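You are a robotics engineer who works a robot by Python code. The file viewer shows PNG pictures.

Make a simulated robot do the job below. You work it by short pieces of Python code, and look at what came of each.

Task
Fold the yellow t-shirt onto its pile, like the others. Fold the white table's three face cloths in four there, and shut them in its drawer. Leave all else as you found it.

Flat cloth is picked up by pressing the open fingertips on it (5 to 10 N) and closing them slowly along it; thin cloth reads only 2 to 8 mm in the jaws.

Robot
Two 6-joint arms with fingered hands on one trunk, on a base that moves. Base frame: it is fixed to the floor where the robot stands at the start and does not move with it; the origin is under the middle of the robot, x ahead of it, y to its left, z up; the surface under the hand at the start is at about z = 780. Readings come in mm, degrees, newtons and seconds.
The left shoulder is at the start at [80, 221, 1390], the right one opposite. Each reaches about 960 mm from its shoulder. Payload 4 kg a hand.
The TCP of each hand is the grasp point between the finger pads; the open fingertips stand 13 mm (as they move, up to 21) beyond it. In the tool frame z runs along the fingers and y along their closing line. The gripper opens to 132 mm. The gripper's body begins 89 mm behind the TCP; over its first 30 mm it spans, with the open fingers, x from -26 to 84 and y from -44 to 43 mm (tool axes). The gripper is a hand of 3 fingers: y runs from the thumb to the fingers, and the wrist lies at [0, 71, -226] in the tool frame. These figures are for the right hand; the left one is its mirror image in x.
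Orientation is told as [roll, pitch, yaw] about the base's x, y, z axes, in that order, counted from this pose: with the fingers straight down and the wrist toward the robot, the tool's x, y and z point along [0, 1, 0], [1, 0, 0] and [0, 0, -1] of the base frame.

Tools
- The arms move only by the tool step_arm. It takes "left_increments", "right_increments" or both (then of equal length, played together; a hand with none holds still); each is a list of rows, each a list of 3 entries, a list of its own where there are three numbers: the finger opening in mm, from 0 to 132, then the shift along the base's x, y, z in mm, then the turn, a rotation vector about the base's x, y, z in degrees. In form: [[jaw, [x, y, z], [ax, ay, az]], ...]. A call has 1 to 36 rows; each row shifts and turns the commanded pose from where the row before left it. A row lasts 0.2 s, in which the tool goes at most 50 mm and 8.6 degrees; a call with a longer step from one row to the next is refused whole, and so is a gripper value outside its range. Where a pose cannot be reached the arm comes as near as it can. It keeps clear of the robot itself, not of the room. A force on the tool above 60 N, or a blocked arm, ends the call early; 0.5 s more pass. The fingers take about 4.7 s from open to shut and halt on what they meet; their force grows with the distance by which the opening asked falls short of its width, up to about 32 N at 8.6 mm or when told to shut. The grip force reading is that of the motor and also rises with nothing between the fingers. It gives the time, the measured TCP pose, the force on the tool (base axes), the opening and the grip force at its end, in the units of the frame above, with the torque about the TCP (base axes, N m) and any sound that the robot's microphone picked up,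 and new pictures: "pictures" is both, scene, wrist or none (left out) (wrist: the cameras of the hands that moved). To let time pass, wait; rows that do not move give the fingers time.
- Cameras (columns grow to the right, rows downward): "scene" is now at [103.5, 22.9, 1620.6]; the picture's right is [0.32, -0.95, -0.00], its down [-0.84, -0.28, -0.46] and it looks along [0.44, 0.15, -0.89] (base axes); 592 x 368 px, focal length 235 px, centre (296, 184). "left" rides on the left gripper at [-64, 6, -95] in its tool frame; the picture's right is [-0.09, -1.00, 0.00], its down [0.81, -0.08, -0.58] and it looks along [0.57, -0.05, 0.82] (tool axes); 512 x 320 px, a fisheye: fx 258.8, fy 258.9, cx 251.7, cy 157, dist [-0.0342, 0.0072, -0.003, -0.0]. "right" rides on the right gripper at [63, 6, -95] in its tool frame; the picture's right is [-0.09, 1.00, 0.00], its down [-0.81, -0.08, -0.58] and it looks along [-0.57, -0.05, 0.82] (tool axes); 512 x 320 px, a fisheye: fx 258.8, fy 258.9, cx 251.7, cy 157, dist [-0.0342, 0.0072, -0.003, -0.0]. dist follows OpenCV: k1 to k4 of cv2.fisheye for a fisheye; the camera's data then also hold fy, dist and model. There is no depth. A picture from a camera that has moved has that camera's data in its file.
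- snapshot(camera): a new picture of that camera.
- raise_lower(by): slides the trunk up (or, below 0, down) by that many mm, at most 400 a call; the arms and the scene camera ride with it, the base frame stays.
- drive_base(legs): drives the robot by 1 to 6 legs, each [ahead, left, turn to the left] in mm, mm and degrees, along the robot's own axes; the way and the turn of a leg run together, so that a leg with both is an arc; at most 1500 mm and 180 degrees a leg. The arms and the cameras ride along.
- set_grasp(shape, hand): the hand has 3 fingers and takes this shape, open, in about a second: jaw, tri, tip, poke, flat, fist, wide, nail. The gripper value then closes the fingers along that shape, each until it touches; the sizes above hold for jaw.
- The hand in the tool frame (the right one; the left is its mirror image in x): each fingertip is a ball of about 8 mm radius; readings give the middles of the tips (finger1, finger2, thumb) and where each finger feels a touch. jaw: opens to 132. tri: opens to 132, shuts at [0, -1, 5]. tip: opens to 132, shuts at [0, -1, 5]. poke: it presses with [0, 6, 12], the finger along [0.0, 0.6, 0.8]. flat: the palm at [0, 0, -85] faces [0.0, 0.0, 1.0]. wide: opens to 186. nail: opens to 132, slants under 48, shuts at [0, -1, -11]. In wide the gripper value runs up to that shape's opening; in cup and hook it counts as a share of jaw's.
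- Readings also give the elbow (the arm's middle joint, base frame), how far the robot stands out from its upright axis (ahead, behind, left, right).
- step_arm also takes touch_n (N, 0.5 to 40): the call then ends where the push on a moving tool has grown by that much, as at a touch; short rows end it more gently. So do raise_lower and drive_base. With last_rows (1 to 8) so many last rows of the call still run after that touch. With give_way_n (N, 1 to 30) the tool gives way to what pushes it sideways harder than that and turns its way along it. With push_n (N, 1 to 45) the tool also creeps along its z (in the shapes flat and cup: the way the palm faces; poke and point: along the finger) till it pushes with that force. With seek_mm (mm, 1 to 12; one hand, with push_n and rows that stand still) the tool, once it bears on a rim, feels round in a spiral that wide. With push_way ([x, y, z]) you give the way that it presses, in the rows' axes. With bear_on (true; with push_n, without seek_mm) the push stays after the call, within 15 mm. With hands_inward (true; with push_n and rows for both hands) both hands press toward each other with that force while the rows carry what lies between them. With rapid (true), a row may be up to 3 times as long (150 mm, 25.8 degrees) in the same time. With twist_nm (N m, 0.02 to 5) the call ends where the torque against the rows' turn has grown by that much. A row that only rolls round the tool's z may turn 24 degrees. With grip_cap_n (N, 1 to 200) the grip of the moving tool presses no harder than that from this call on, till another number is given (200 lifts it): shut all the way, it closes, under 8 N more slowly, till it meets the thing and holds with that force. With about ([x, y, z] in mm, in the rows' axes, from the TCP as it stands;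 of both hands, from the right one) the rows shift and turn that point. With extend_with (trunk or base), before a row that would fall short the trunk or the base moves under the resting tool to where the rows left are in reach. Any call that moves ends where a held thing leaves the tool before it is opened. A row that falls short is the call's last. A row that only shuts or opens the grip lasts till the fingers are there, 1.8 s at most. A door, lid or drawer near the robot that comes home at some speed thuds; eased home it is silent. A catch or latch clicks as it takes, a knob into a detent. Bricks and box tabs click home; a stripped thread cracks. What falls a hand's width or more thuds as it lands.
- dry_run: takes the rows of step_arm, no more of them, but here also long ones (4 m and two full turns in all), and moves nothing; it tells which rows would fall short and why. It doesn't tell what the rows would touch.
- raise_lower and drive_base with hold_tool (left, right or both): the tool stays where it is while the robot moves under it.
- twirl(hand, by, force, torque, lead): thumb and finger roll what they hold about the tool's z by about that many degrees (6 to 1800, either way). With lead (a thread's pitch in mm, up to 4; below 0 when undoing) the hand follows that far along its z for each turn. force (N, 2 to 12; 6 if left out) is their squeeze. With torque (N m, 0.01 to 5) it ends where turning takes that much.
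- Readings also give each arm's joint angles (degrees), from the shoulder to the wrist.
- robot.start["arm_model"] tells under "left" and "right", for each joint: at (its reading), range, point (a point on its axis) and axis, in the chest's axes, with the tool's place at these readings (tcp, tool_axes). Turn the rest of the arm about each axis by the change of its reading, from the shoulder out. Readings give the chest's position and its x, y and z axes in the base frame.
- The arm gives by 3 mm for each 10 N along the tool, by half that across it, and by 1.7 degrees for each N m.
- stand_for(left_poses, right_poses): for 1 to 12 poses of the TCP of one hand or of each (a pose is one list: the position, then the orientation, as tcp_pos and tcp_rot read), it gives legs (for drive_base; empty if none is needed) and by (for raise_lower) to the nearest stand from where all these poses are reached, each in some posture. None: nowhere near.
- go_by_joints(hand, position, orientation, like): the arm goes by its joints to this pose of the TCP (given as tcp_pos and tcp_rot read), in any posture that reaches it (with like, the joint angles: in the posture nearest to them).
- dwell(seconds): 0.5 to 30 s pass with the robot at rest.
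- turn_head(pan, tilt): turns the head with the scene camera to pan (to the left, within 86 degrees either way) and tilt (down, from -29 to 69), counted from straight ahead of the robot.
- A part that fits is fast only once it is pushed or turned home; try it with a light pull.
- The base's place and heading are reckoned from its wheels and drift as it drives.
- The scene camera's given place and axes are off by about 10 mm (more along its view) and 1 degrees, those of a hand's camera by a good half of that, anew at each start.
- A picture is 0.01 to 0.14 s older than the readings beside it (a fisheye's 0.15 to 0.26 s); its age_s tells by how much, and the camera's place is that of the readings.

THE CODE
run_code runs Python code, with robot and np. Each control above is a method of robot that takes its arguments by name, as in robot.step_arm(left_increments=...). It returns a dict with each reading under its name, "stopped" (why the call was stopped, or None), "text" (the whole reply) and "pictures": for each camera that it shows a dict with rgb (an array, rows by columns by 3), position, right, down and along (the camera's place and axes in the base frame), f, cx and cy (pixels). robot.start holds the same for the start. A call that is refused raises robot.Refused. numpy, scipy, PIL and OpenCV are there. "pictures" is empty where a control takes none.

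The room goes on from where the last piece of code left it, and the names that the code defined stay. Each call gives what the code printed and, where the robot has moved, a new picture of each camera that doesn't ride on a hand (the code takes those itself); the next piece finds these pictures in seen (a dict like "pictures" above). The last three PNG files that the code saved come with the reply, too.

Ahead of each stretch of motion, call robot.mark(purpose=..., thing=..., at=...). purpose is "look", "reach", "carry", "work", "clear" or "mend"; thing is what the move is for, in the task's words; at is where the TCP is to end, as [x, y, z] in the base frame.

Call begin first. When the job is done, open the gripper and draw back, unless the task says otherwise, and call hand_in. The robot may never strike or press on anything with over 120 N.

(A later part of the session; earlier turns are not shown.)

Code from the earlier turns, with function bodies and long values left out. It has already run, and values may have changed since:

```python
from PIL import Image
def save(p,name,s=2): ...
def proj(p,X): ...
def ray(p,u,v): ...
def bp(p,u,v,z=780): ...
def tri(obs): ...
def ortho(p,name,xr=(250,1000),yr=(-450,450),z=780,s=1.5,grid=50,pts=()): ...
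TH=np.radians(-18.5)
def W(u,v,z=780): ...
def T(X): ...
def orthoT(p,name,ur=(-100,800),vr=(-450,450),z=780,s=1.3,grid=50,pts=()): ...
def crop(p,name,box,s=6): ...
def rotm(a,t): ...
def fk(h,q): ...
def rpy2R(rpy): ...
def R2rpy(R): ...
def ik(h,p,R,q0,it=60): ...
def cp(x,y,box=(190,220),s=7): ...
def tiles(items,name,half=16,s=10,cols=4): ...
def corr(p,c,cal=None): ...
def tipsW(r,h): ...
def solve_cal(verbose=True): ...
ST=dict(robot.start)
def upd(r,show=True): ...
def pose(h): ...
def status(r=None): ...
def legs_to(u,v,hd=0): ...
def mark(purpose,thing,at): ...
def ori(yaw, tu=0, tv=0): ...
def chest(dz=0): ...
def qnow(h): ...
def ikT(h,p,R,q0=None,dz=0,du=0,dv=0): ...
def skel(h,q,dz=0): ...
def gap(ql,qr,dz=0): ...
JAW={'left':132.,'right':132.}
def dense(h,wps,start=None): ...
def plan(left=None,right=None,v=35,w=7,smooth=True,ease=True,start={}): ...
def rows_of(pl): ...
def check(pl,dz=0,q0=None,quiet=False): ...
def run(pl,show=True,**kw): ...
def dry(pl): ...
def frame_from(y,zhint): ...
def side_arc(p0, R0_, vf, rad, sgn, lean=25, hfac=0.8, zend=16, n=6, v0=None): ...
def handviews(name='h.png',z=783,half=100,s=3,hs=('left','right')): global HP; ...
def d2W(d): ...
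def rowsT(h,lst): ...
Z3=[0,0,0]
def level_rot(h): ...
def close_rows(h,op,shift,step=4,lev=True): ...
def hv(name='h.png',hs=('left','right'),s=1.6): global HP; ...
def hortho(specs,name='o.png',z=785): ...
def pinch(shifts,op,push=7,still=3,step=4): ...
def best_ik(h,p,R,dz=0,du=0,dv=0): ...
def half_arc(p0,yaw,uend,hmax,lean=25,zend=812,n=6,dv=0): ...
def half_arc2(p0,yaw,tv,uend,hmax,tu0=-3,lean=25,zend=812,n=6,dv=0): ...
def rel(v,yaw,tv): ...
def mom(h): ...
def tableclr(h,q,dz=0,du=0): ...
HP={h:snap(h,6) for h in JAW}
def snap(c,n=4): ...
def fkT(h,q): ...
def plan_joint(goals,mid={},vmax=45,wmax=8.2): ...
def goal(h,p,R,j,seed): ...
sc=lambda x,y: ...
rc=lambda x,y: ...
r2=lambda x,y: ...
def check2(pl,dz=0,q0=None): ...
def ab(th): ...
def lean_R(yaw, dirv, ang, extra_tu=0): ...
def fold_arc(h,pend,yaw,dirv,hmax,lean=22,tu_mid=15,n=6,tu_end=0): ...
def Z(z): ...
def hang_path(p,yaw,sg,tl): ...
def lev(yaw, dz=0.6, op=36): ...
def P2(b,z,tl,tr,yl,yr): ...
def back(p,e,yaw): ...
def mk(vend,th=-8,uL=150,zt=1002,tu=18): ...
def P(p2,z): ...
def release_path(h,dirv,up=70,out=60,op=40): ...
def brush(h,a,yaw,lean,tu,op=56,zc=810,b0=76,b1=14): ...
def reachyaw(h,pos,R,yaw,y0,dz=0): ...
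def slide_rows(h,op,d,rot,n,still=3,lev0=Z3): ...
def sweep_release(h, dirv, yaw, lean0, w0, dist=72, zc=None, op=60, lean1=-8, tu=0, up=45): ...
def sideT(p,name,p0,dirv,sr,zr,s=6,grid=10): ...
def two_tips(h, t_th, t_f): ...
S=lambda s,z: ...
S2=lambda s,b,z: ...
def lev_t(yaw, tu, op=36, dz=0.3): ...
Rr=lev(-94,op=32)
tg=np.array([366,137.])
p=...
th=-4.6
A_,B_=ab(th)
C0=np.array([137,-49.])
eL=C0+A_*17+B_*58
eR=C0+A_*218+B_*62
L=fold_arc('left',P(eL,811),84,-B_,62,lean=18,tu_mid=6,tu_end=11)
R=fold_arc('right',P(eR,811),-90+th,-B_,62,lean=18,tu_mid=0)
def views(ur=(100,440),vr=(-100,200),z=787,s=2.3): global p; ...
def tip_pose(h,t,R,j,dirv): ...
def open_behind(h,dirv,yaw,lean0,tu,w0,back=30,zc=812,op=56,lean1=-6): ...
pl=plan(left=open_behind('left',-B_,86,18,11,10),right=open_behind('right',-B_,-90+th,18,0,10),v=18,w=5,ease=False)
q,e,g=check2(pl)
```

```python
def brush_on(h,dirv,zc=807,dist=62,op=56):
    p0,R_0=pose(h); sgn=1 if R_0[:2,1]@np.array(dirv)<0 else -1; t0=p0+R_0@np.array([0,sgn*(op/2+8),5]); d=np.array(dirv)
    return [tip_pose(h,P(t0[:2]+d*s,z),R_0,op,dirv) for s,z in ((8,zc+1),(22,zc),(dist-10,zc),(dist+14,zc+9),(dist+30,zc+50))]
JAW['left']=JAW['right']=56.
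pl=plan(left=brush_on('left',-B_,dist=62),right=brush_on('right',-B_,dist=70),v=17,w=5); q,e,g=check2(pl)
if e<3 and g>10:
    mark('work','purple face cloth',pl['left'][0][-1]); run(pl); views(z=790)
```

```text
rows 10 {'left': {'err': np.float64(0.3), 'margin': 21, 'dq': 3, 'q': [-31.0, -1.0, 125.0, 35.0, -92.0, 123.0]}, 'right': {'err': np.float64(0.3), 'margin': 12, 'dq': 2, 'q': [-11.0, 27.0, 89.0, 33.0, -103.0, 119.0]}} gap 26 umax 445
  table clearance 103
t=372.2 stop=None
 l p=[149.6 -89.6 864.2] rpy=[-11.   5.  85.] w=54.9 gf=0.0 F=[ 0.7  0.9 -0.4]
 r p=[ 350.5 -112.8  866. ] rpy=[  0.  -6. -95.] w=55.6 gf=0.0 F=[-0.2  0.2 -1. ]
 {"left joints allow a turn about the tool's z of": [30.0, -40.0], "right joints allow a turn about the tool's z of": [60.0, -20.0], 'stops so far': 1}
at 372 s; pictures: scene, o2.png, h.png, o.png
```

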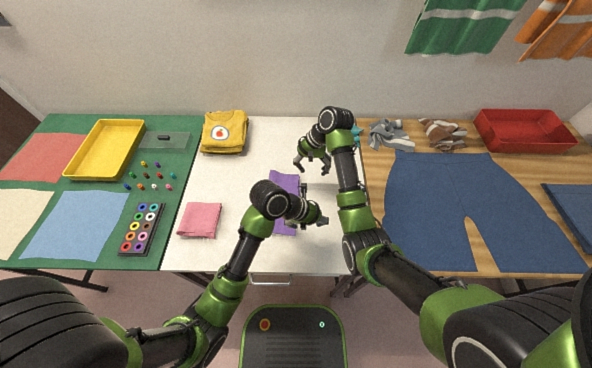

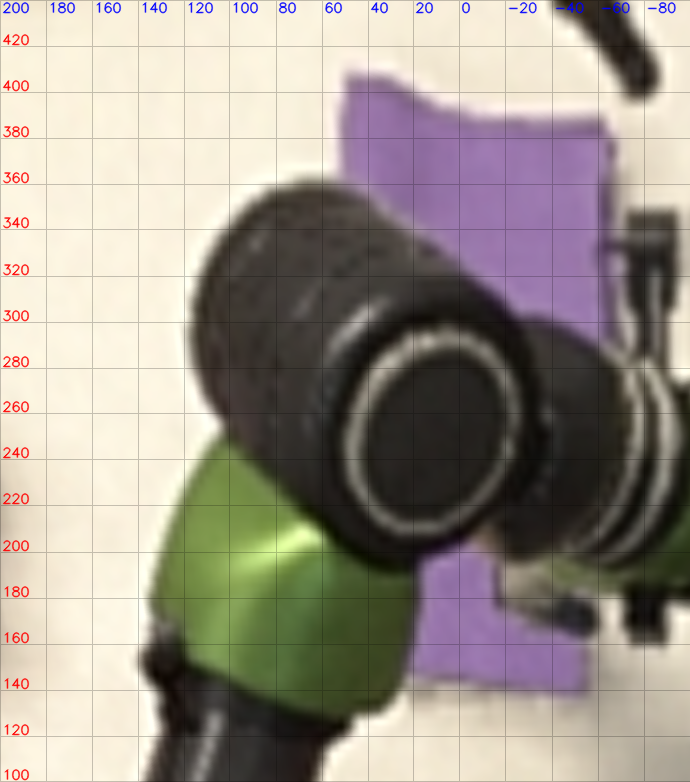

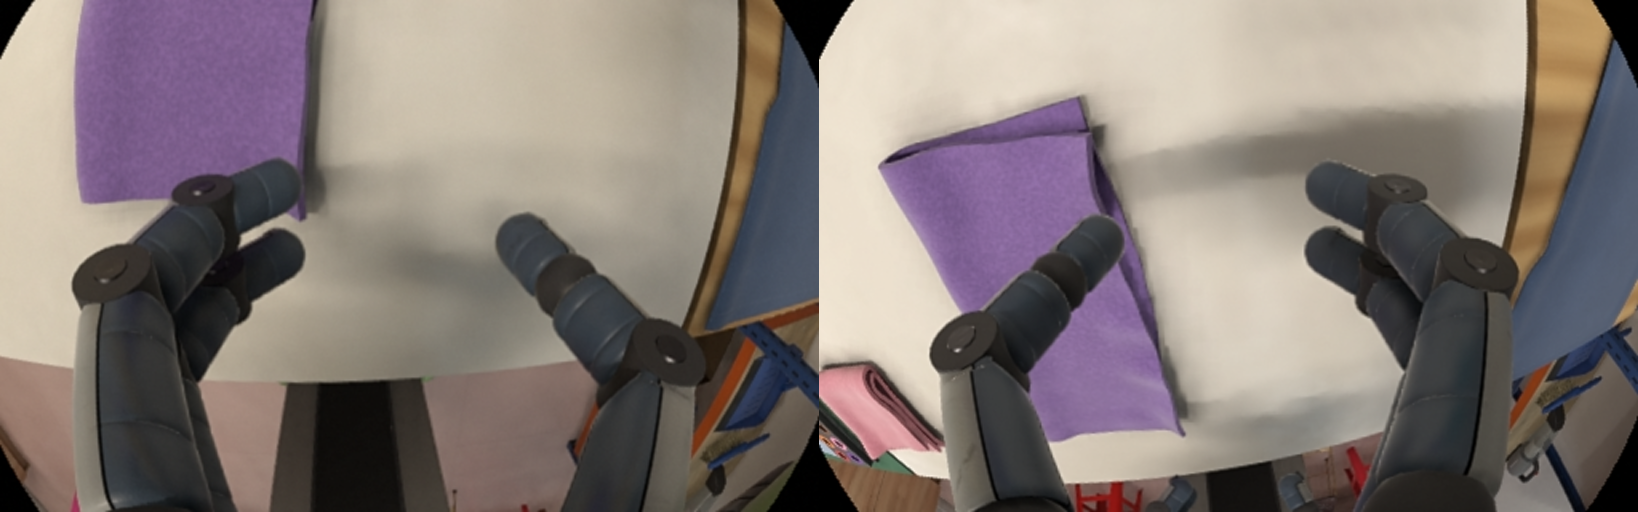

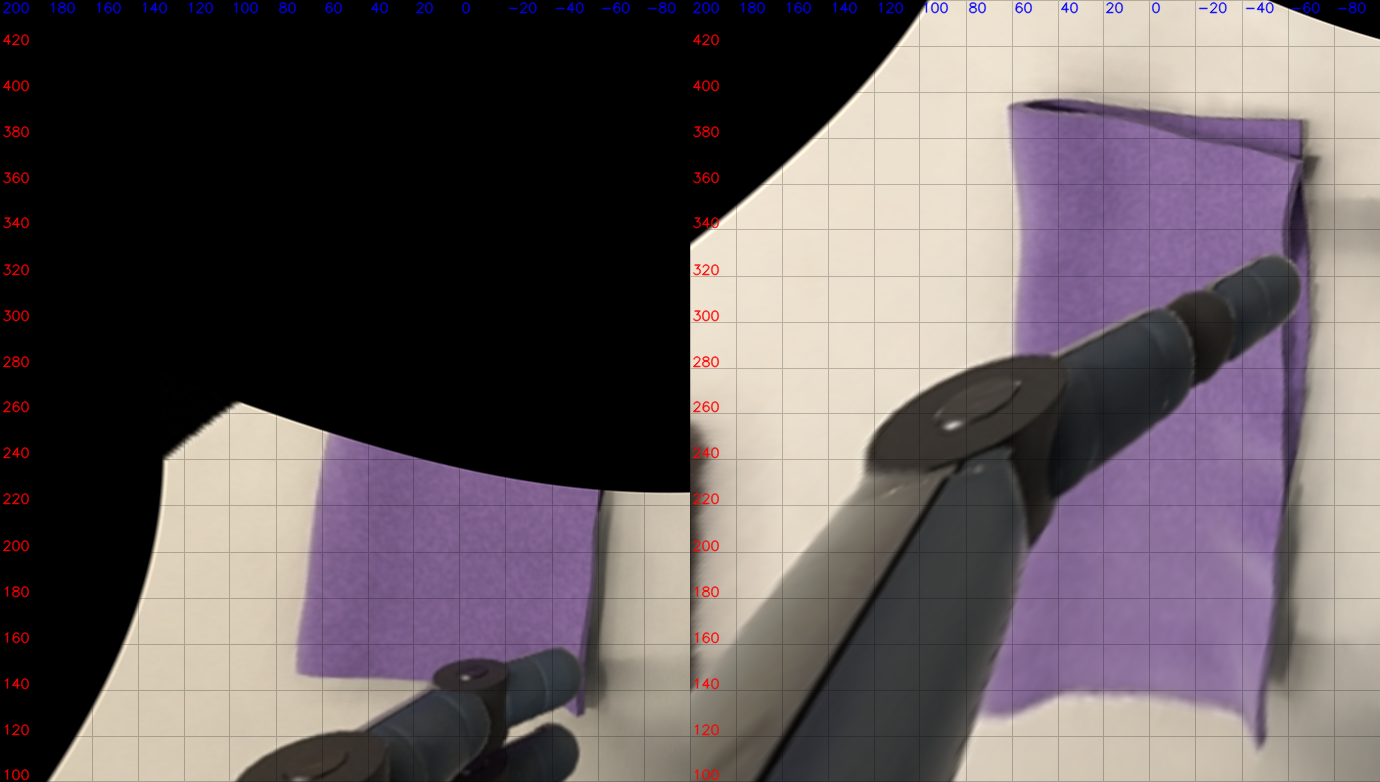

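```python
mark('reach','purple face cloth',(270,0,806))
lg=legs_to(-254,-182,1); print(lg)
r=upd(robot.drive_base(legs=lg)); x,y,a=ST['robot x, y, heading']; print(T(np.array([x,y,0])),a-np.degrees(TH))
p=snap('scene',6); orthoT(p,'o.png',ur=(0,740),vr=(-360,380),z=787,s=1.4)
```

```text
[[-6.968461268047973, -130.26404122877105, 0.10000000000000142]]
t=374.3 stop=None
 l p=[ 145.1 -217.9  864.7] rpy=[-11.   5.  85.] w=54.9 gf=0.1 F=[1.2 0.9 0. ]
 r p=[ 346.3 -238.8  865.6] rpy=[  0.  -6. -94.] w=55.6 gf=0.1 F=[ 0.2  0.1 -0.6]
 {'stops so far': 1}
[-254.07224742 -182.02467715    0.        ] 1.3000000000000007
at 374 s; pictures: scene, o.png
```

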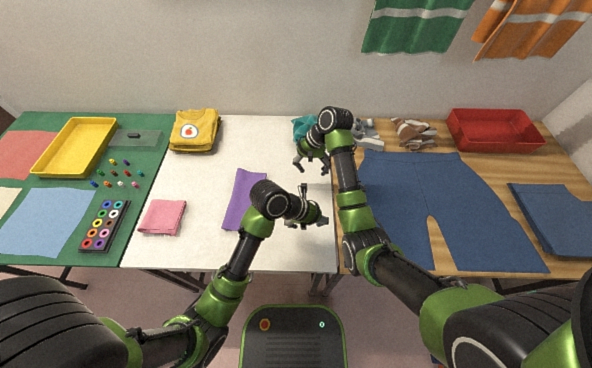

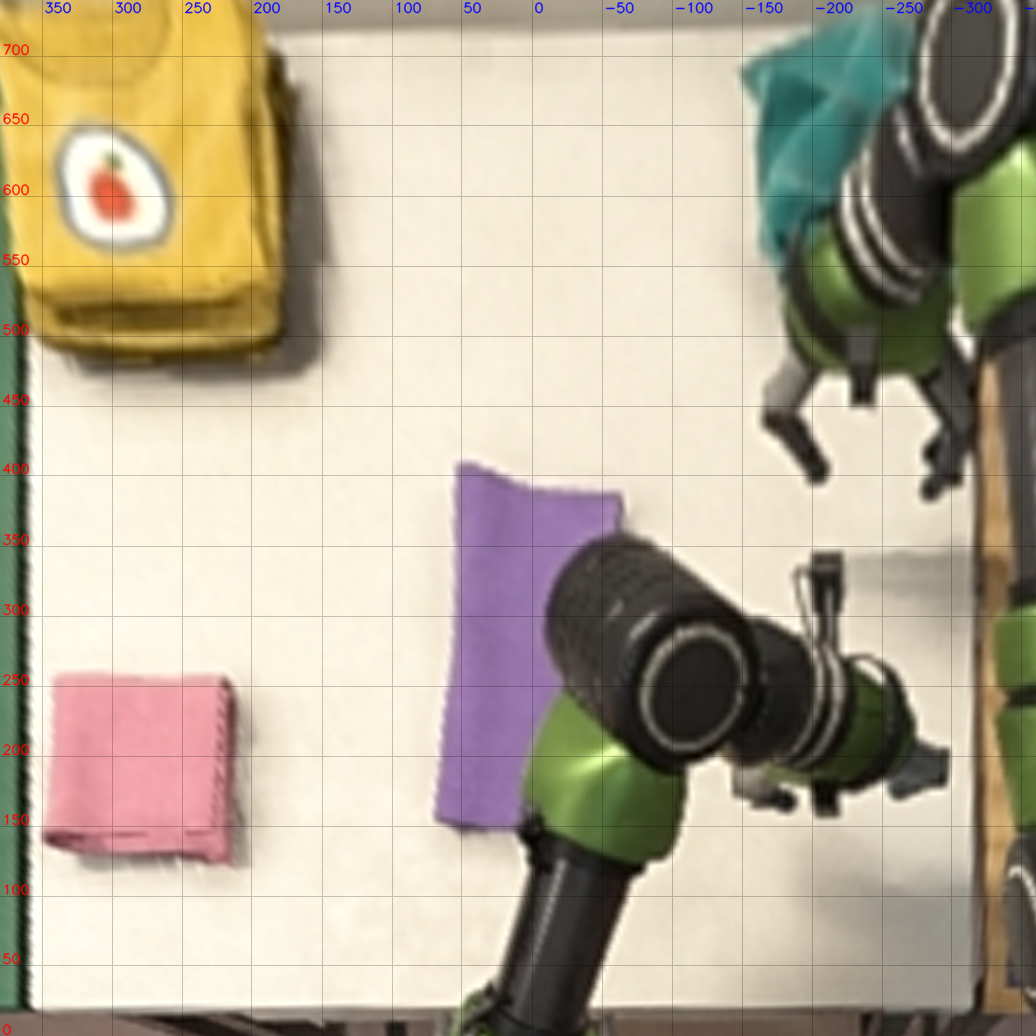

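```python
c=np.array([272,-4.]); JAW['left']=56.
Rs=lev(160,dz=0,op=88)
L=[(P([210,-100],872),ori(115,6),70),(P(c+[-8,-12],845),ori(153,0),86),(P(c,822),Rs,88),(P(c,803),Rs,88)]
pl=plan(left=L,v=35,w=7.5); q,e,g=check2(pl)
if e<3 and g>10:
    mark('reach','purple face cloth',P(c,800)); run(pl,show=False); print([T(x).round(1) for x in tipsW(ST,'left')])
    mark('carry','purple face cloth',(262,122,799))
    r=upd(robot.step_arm(left_increments=slide_rows('left',88,(-10,126),1,7,still=4),push_n=6)); print(mom('left'))
    p=snap('scene'); orthoT(p,'o2.png',ur=(60,460),vr=(0,360),z=790,s=2.2,grid=20)
    handviews('h.png',z=790,half=150,s=2.4,hs=('left',)); HP['right']=snap('right'); orthoT(HP['right'],'o.png',ur=(60,460),vr=(0,360),z=790,s=2.2,grid=20)
```

```text
rows 13 {'left': {'err': np.float64(0.3), 'margin': 7, 'dq': 5, 'q': [-4.0, 4.0, 110.0, 11.0, -76.0, 164.0]}} gap 35 umax 313
  table clearance 94
[array([227.1,  24.6, 798.9]), array([220.1,   2.4, 799.1]), array([321.4, -22.4, 796.8])]
t=380.3 stop=None
 l p=[262.  121.4 799.6] rpy=[  0.  -1. 161.] w=88.2 gf=0.1 F=[-0.1 -2.2  5.2]
 r p=[ 346.1 -238.9  865.7] rpy=[  0.  -6. -94.] w=55.6 gf=0.1 F=[-0.   0.1 -0.8]
 {"left joints allow a turn about the tool's z of": [60.0, -20.0], 'stops so far': 1}
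[ 0.09 -0.04  0.04]
at 380 s; pictures: scene, o2.png, h.png, o.png
```

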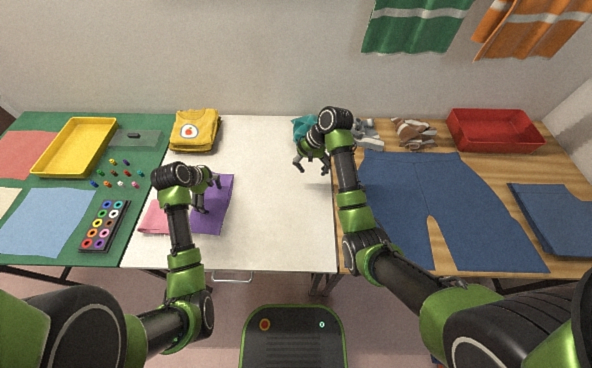

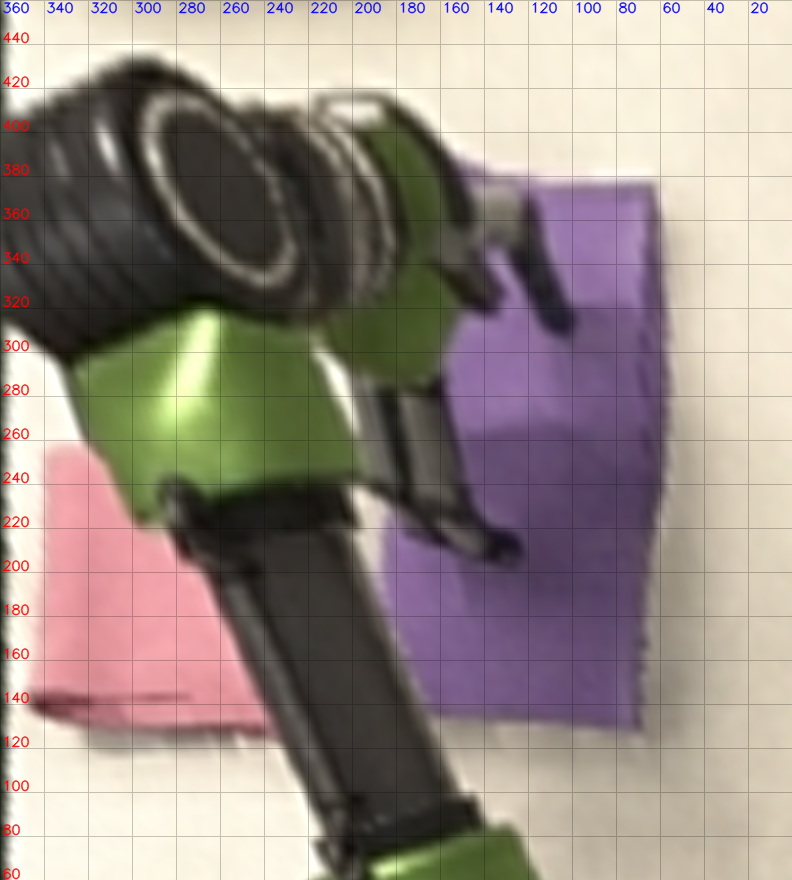

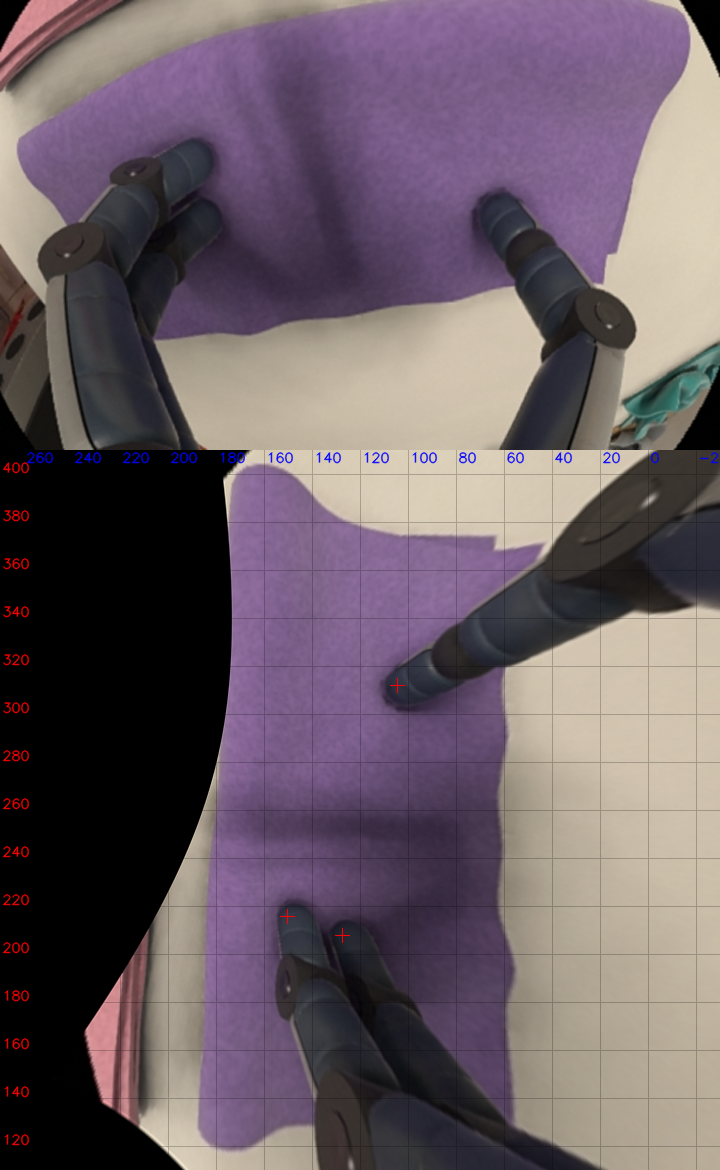

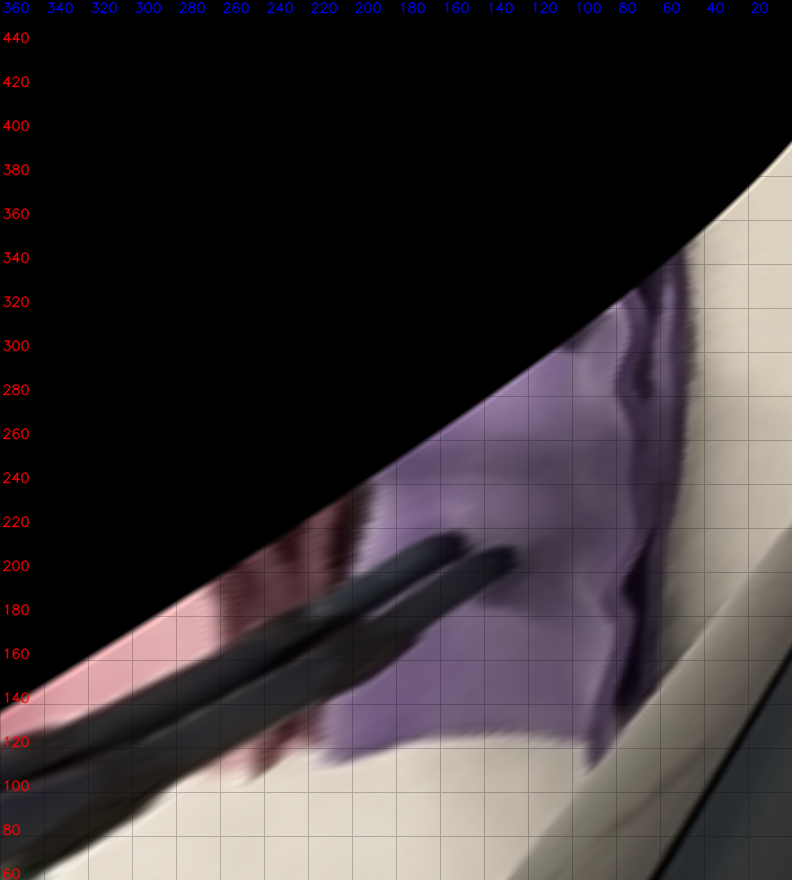

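```python
HP['right']=snap('right',8); crop(HP['right'],'a.png',(0,110,130,270),6); sideT(HP['right'],'b.png',(0,74),ab(-3)[0],(100,380),(765,850),s=4)
```

```text
at 380 s; pictures: a.png, b.png
```

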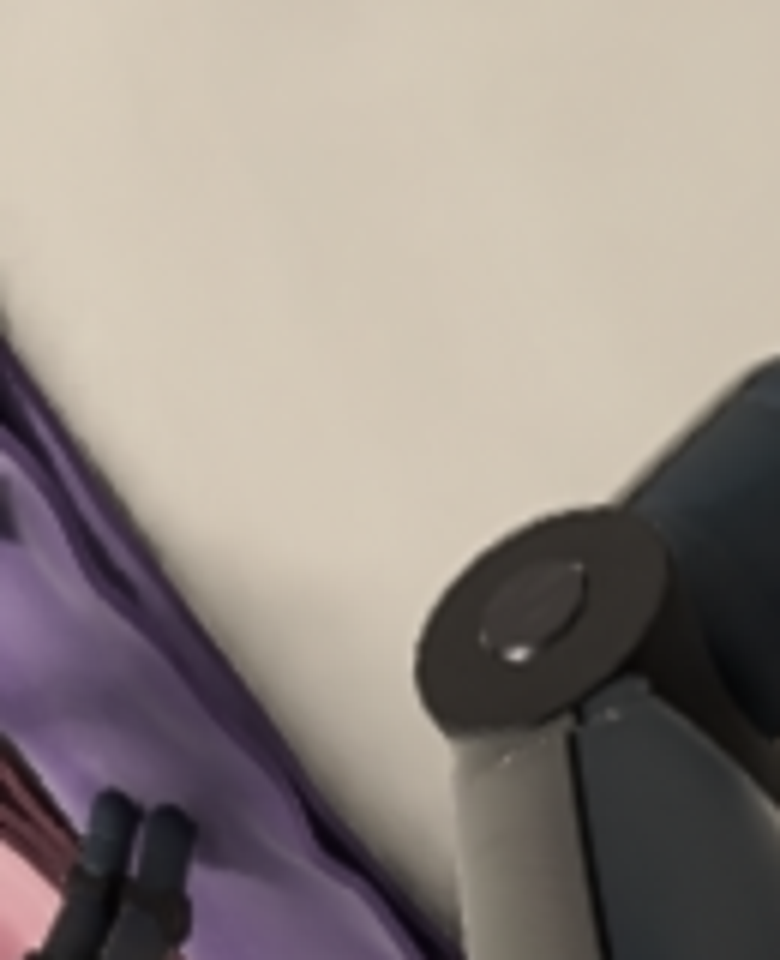

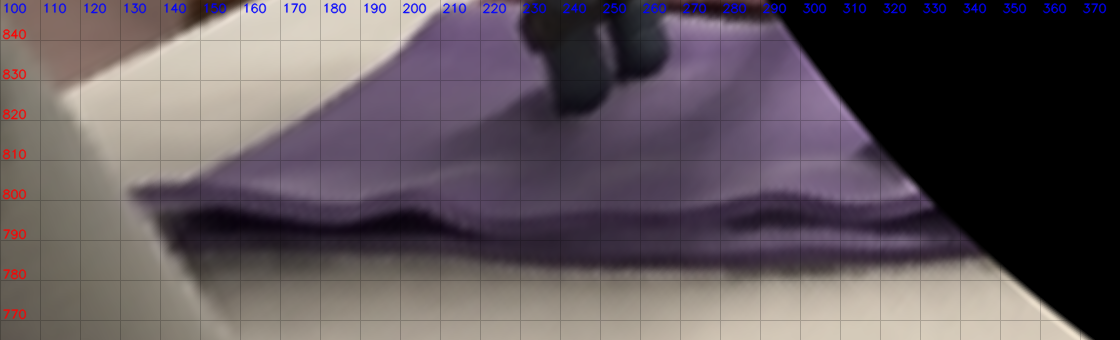

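```python
th=-2.5;A_,B_=ab(th); JAW['left']=88.
p0=pose('left')[0]; tgt=np.array([337,121.])
L=[(p0+[3,0,16],None,82),(P((p0[:2]+tgt)/2+[8,0],828),ori(170),62),(P(tgt,820),lev(180+th,op=44),44),(P(tgt,807),lev(180+th,op=44),44)]
pl=plan(left=L,v=22,w=6); q,e,g=check2(pl)
if e<3 and g>10:
    mark('reach','purple face cloth',P(tgt,800)); run(pl)
    handviews('h.png',z=791,half=110,s=3.2,hs=('left',)); print([T(x).round(1) for x in tipsW(ST,'left')])
```

```text
rows 10 {'left': {'err': np.float64(0.3), 'margin': 4, 'dq': 3, 'q': [9.0, 15.0, 97.0, 8.0, -75.0, 168.0]}} gap 258 umax 377
  table clearance 97
t=383.3 stop=None
 l p=[336.5 121.7 805.2] rpy=[ -0.  -2. 177.] w=43.4 gf=0.1 F=[-0.1 -0.9  1.1]
 r p=[ 346.3 -238.6  865.7] rpy=[  0.  -6. -94.] w=55.6 gf=0.0 F=[-0.   0.1 -1. ]
 {"left joints allow a turn about the tool's z of": [90.0, 0.0], 'stops so far': 1}
[array([307.6, 134.2, 800.9]), array([306. , 111.4, 800.5]), array([367.4, 120.6, 800. ])]
at 383 s; pictures: scene, h.png
```

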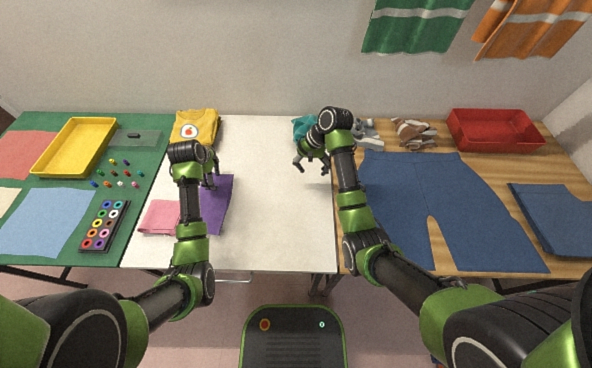

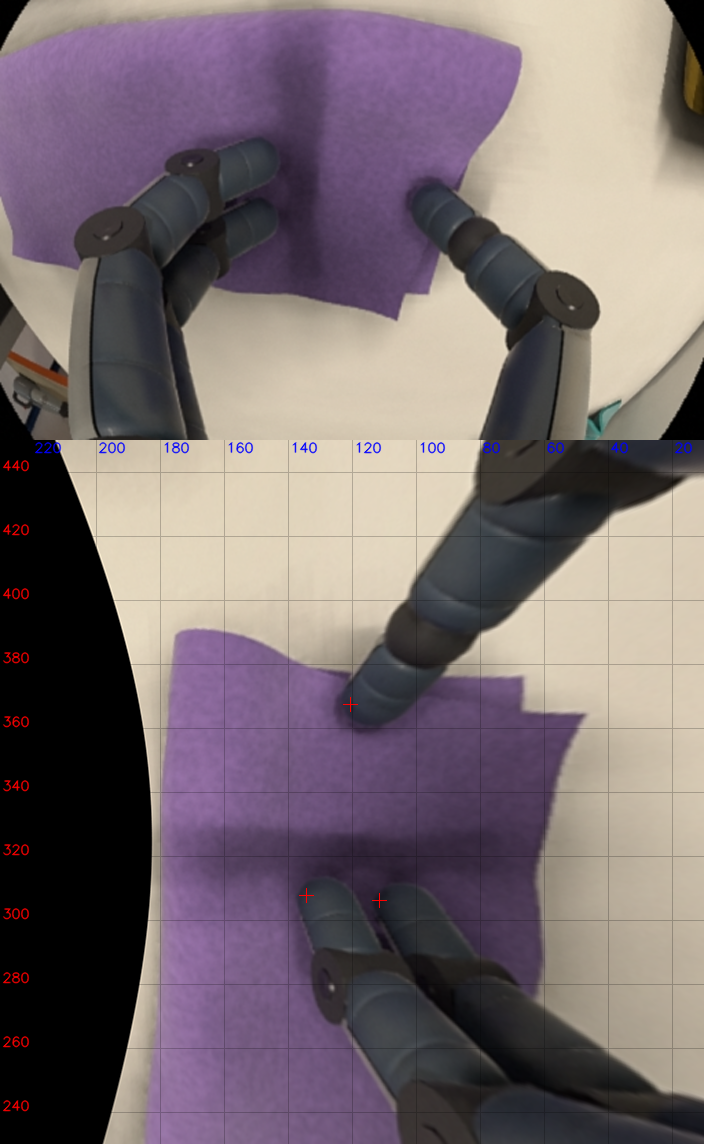

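```python
rows=rowsT('left',[(44,np.r_[A_*1,0],Z3)]+[(44,Z3,Z3)]*4)+close_rows('left',44,-A_*19,4,lev=False)
r=upd(robot.step_arm(left_increments=rows,push_n=8)); JAW['left']=0.
p=snap('scene'); orthoT(p,'o2.png',ur=(60,460),vr=(0,360),z=790,s=2.2,grid=20)
handviews('h.png',z=791,half=110,s=3.2,hs=('left',)); print(ST['left_fingertips'])
```

```text
t=387.3 stop=None
 l p=[319.2 121.7 797. ] rpy=[ -0.  -2. 177.] w=15.4 gf=32.2 F=[ 2.2 -0.9  7.1]
 r p=[ 346.1 -239.   865.7] rpy=[  0.  -6. -94.] w=55.6 gf=0.1 F=[ 0.2 -0.  -0.8]
 {'left_mean force': [1.6, -1.25, 6.56], 'right_mean force': [-0.04, 0.04, -0.83], "left joints allow a turn about the tool's z of": [90.0, 0.0], 'stops so far': 1}
[[-11.6, 11.2, 3.1], [11.8, 9.0, 2.9], [0.9, -9.3, -0.2]]
at 387 s; pictures: scene, o2.png, h.png
```

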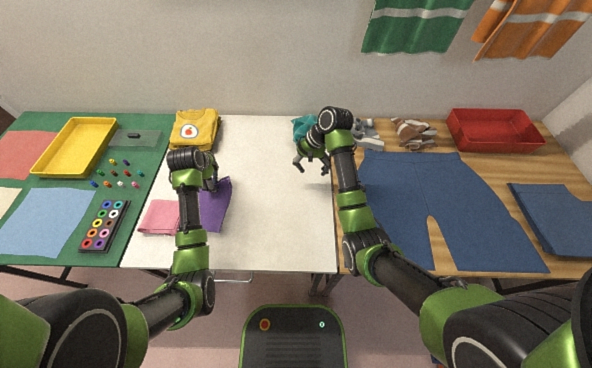

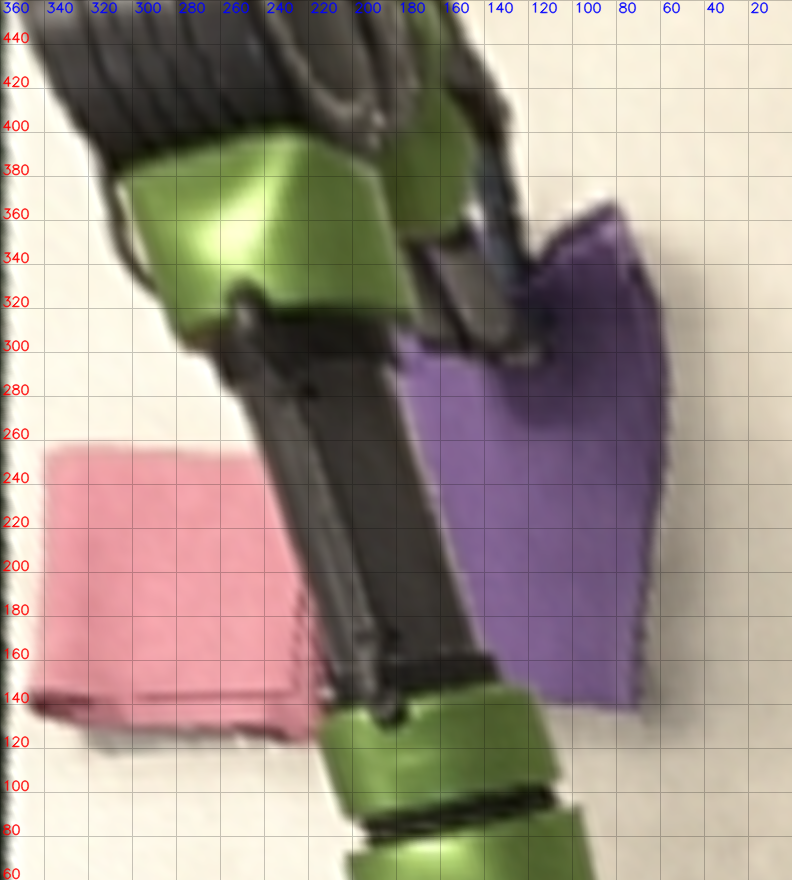

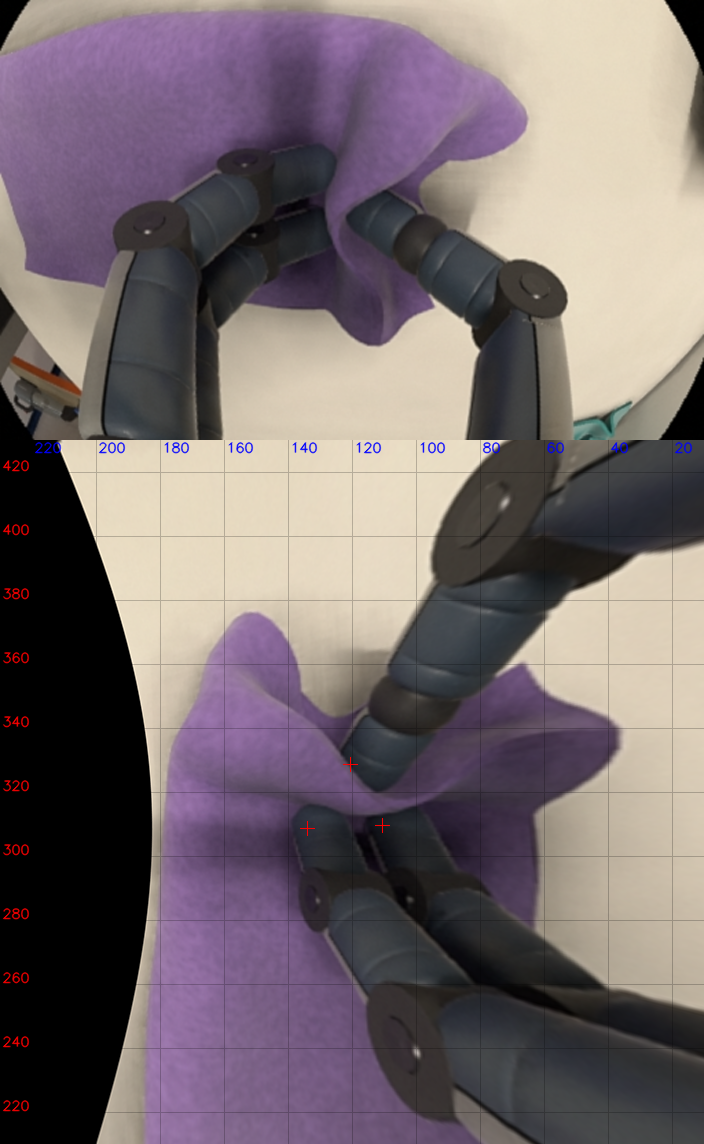

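```python
Nm=np.array([140,129.5]); e2=Nm+A_*70
L=fold_arc('left',P(e2,824),180+th,-A_,58,lean=20,tu_mid=0)
pl=plan(left=L,v=18,w=5); q,e,g=check2(pl)
if e<3 and g>10:
    mark('work','purple face cloth',P(e2,824)); run(pl)
    handviews('h.png',z=791,half=110,s=3.2,hs=('left',))
    p=snap('scene'); orthoT(p,'o2.png',ur=(60,380),vr=(0,320),z=790,s=2.4,grid=20)
    HP['right']=snap('right',8); sideT(HP['right'],'b.png',(0,76),A_,(100,310),(765,885),s=5)
```

```text
rows 12 {'left': {'err': np.float64(0.2), 'margin': 5, 'dq': 5, 'q': [19.0, -16.0, 127.0, 24.0, -56.0, 154.0]}} gap 260 umax 358
  table clearance 95
t=390.1 stop=None
 l p=[207.7 126.4 820.8] rpy=[  0.  20. 178.] w=14.7 gf=31.7 F=[-0.3 -1.2  1.5]
 r p=[ 346.2 -238.7  865.8] rpy=[  0.  -6. -94.] w=55.6 gf=0.1 F=[-0.1 -0.  -1.1]
 {"left joints allow a turn about the tool's z of": [90.0, -10.0], 'stops so far': 1}
at 390 s; pictures: scene, h.png, o2.png, b.png
```

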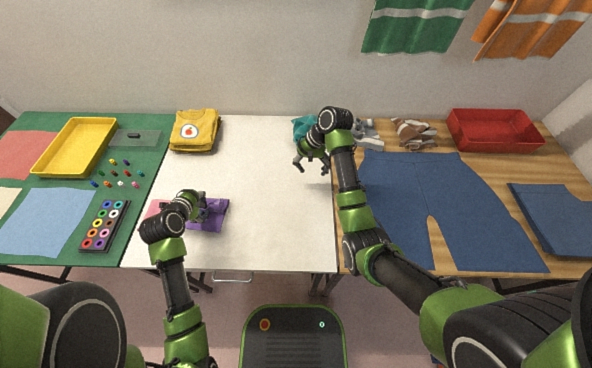

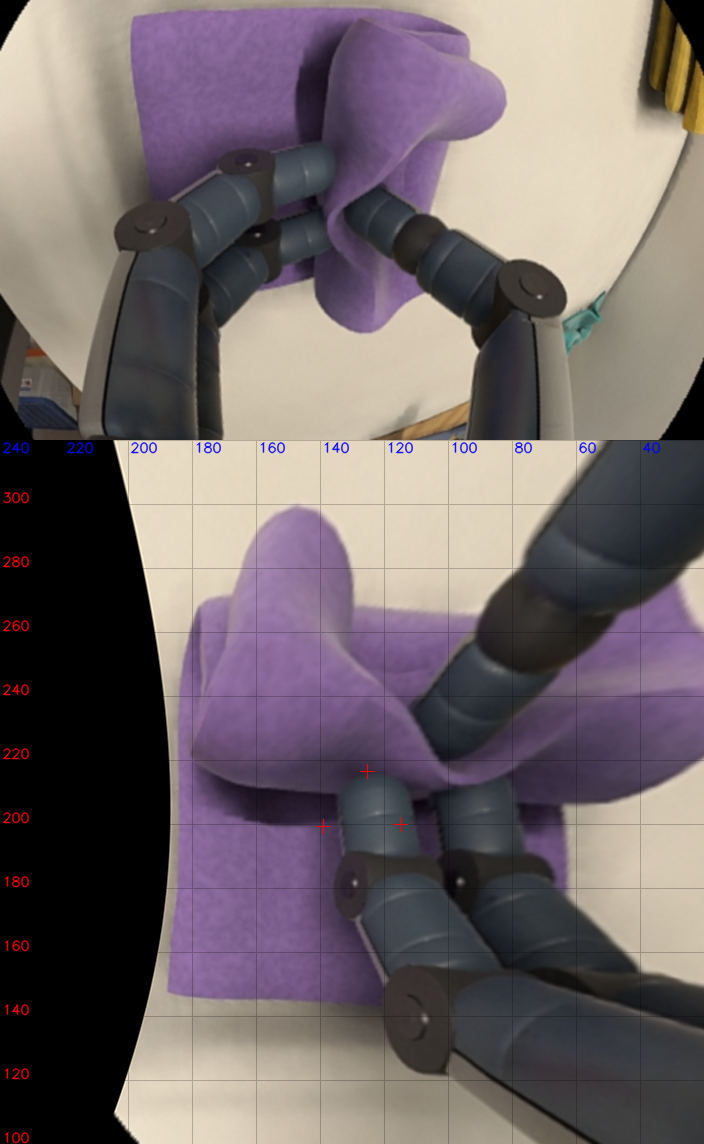

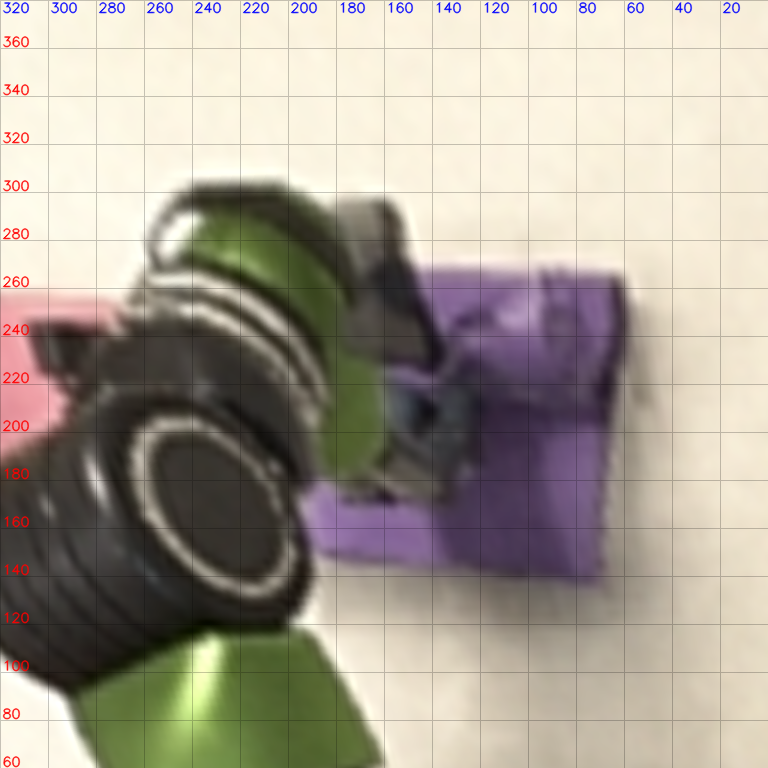

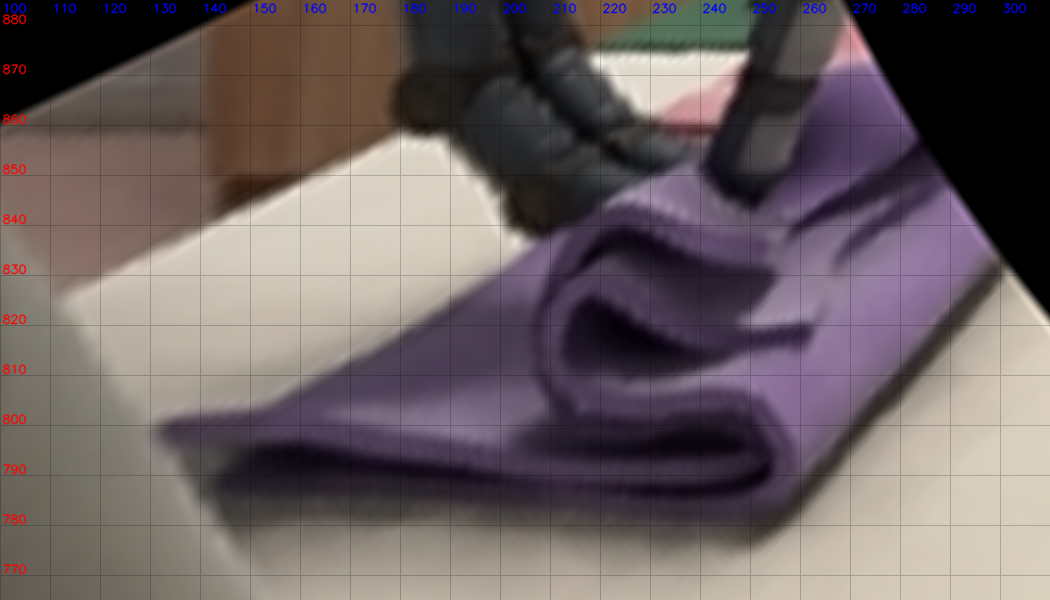

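```python
c0=np.array([142,129.]); S2=lambda s,b,z: P(c0+A_*s+B_*b,z)
JAW['left']=15.
wp=[two_tips('left',S2(80,0,823),S2(42,0,814)),two_tips('left',S2(96,2,836),S2(38,2,830)),two_tips('left',S2(120,12,838),S2(44,12,842)),two_tips('left',S2(127,20,821),S2(48,20,836))]
print([(w[0].round(),round(w[2])) for w in wp])
pl=plan(left=wp,v=14,w=4); q,e,g=check2(pl)
if e<3 and g>10:
    mark('clear','purple face cloth',wp[-1][0]); run(pl); print([T(x).round(1) for x in tipsW(ST,'left')])
    hv(hs=('left',),s=2); HP['right']=snap('right',8); sideT(HP['right'],'b.png',(0,76),A_,(100,310),(765,885),s=5)
```

```text
[(array([202., 126., 823.]), 22), (array([209., 128., 838.]), 41), (array([225., 137., 845.]), 59), (array([231., 145., 833.]), 63)]
rows 12 {'left': {'err': np.float64(0.2), 'margin': 7, 'dq': 5, 'q': [14.0, 8.0, 113.0, 9.0, -92.0, 165.0]}} gap 296 umax 290
  table clearance 105
t=392.9 stop=None
 l p=[232.  144.8 832.7] rpy=[ -0. -11. 178.] w=62.6 gf=0.3 F=[-0.4 -0.   0.9]
 r p=[ 346.2 -238.6  865.7] rpy=[  0.  -6. -94.] w=55.6 gf=0.0 F=[-0.   0.4 -0.8]
 {"left joints allow a turn about the tool's z of": [60.0, 0.0], 'stops so far': 1}
[array([193.1, 158.7, 833.5]), array([191.9, 133.5, 833.9]), array([270.4, 143.9, 820.7])]
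at 393 s; pictures: scene, h.png, b.png
```

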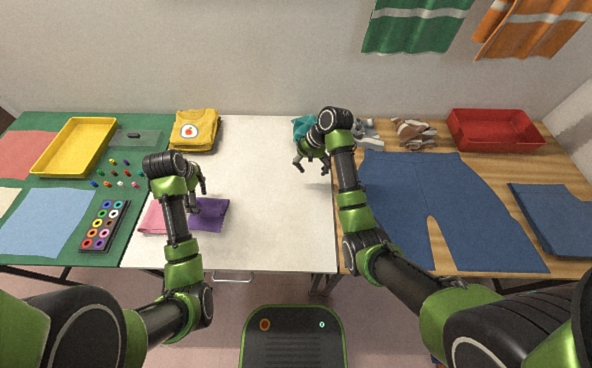

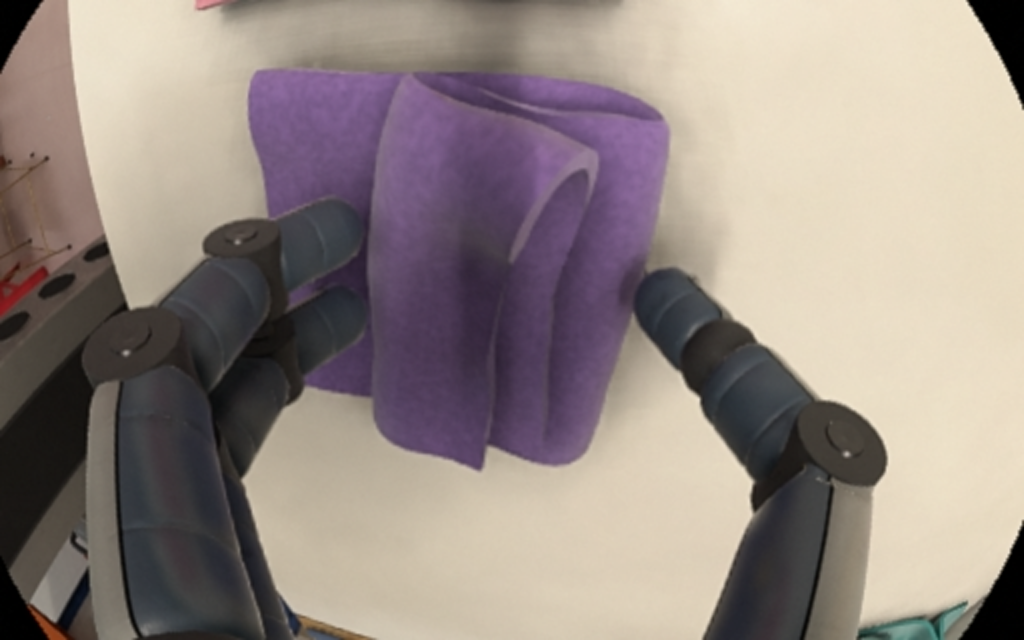

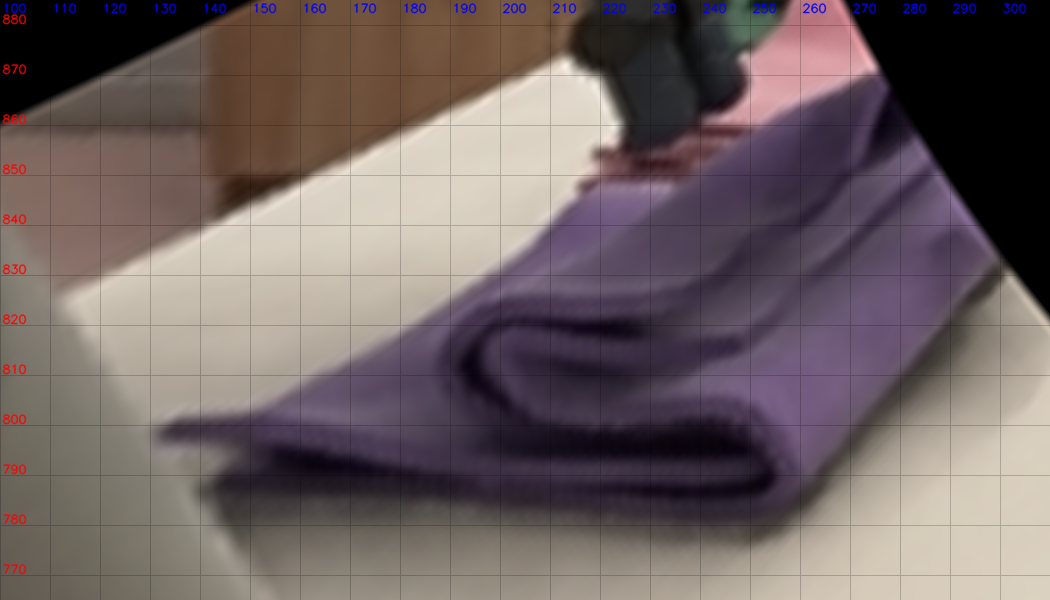

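```python
JAW['left']=63.
wp=[two_tips('left',S2(s,b,z),S2(s-78,b,z+14)) for s,b,z in ((108,26,820),(80,27,824),(45,25,830),(12,22,827),(-12,22,831),(-24,12,872))]
pl=plan(left=wp,v=15,w=4); q,e,g=check2(pl)
if e<3 and g>10:
    mark('work','purple face cloth',wp[-1][0]); run(pl)
    hv(hs=('left',),s=2); HP['right']=snap('right',8); sideT(HP['right'],'b.png',(0,76),A_,(100,310),(765,885),s=5)
    p=snap('scene'); orthoT(p,'o2.png',ur=(20,340),vr=(20,380),z=798,s=2.4,grid=20)
```

```text
rows 15 {'left': {'err': np.float64(0.3), 'margin': 6, 'dq': 3, 'q': [23.0, -10.0, 141.0, 13.0, -104.0, 160.0]}} gap 298 umax 286
  table clearance 108
t=396.3 stop=None
 l p=[ 79.8 143.7 882.9] rpy=[  0. -10. 178.] w=62.6 gf=0.0 F=[-0.1 -0.1  0.3]
 r p=[ 346.4 -238.6  865.6] rpy=[  0.  -6. -94.] w=55.6 gf=0.0 F=[-0.2 -0.2 -0.6]
 {"left joints allow a turn about the tool's z of": [20.0, -10.0], 'stops so far': 1}
at 396 s; pictures: scene, h.png, b.png, o2.png
```

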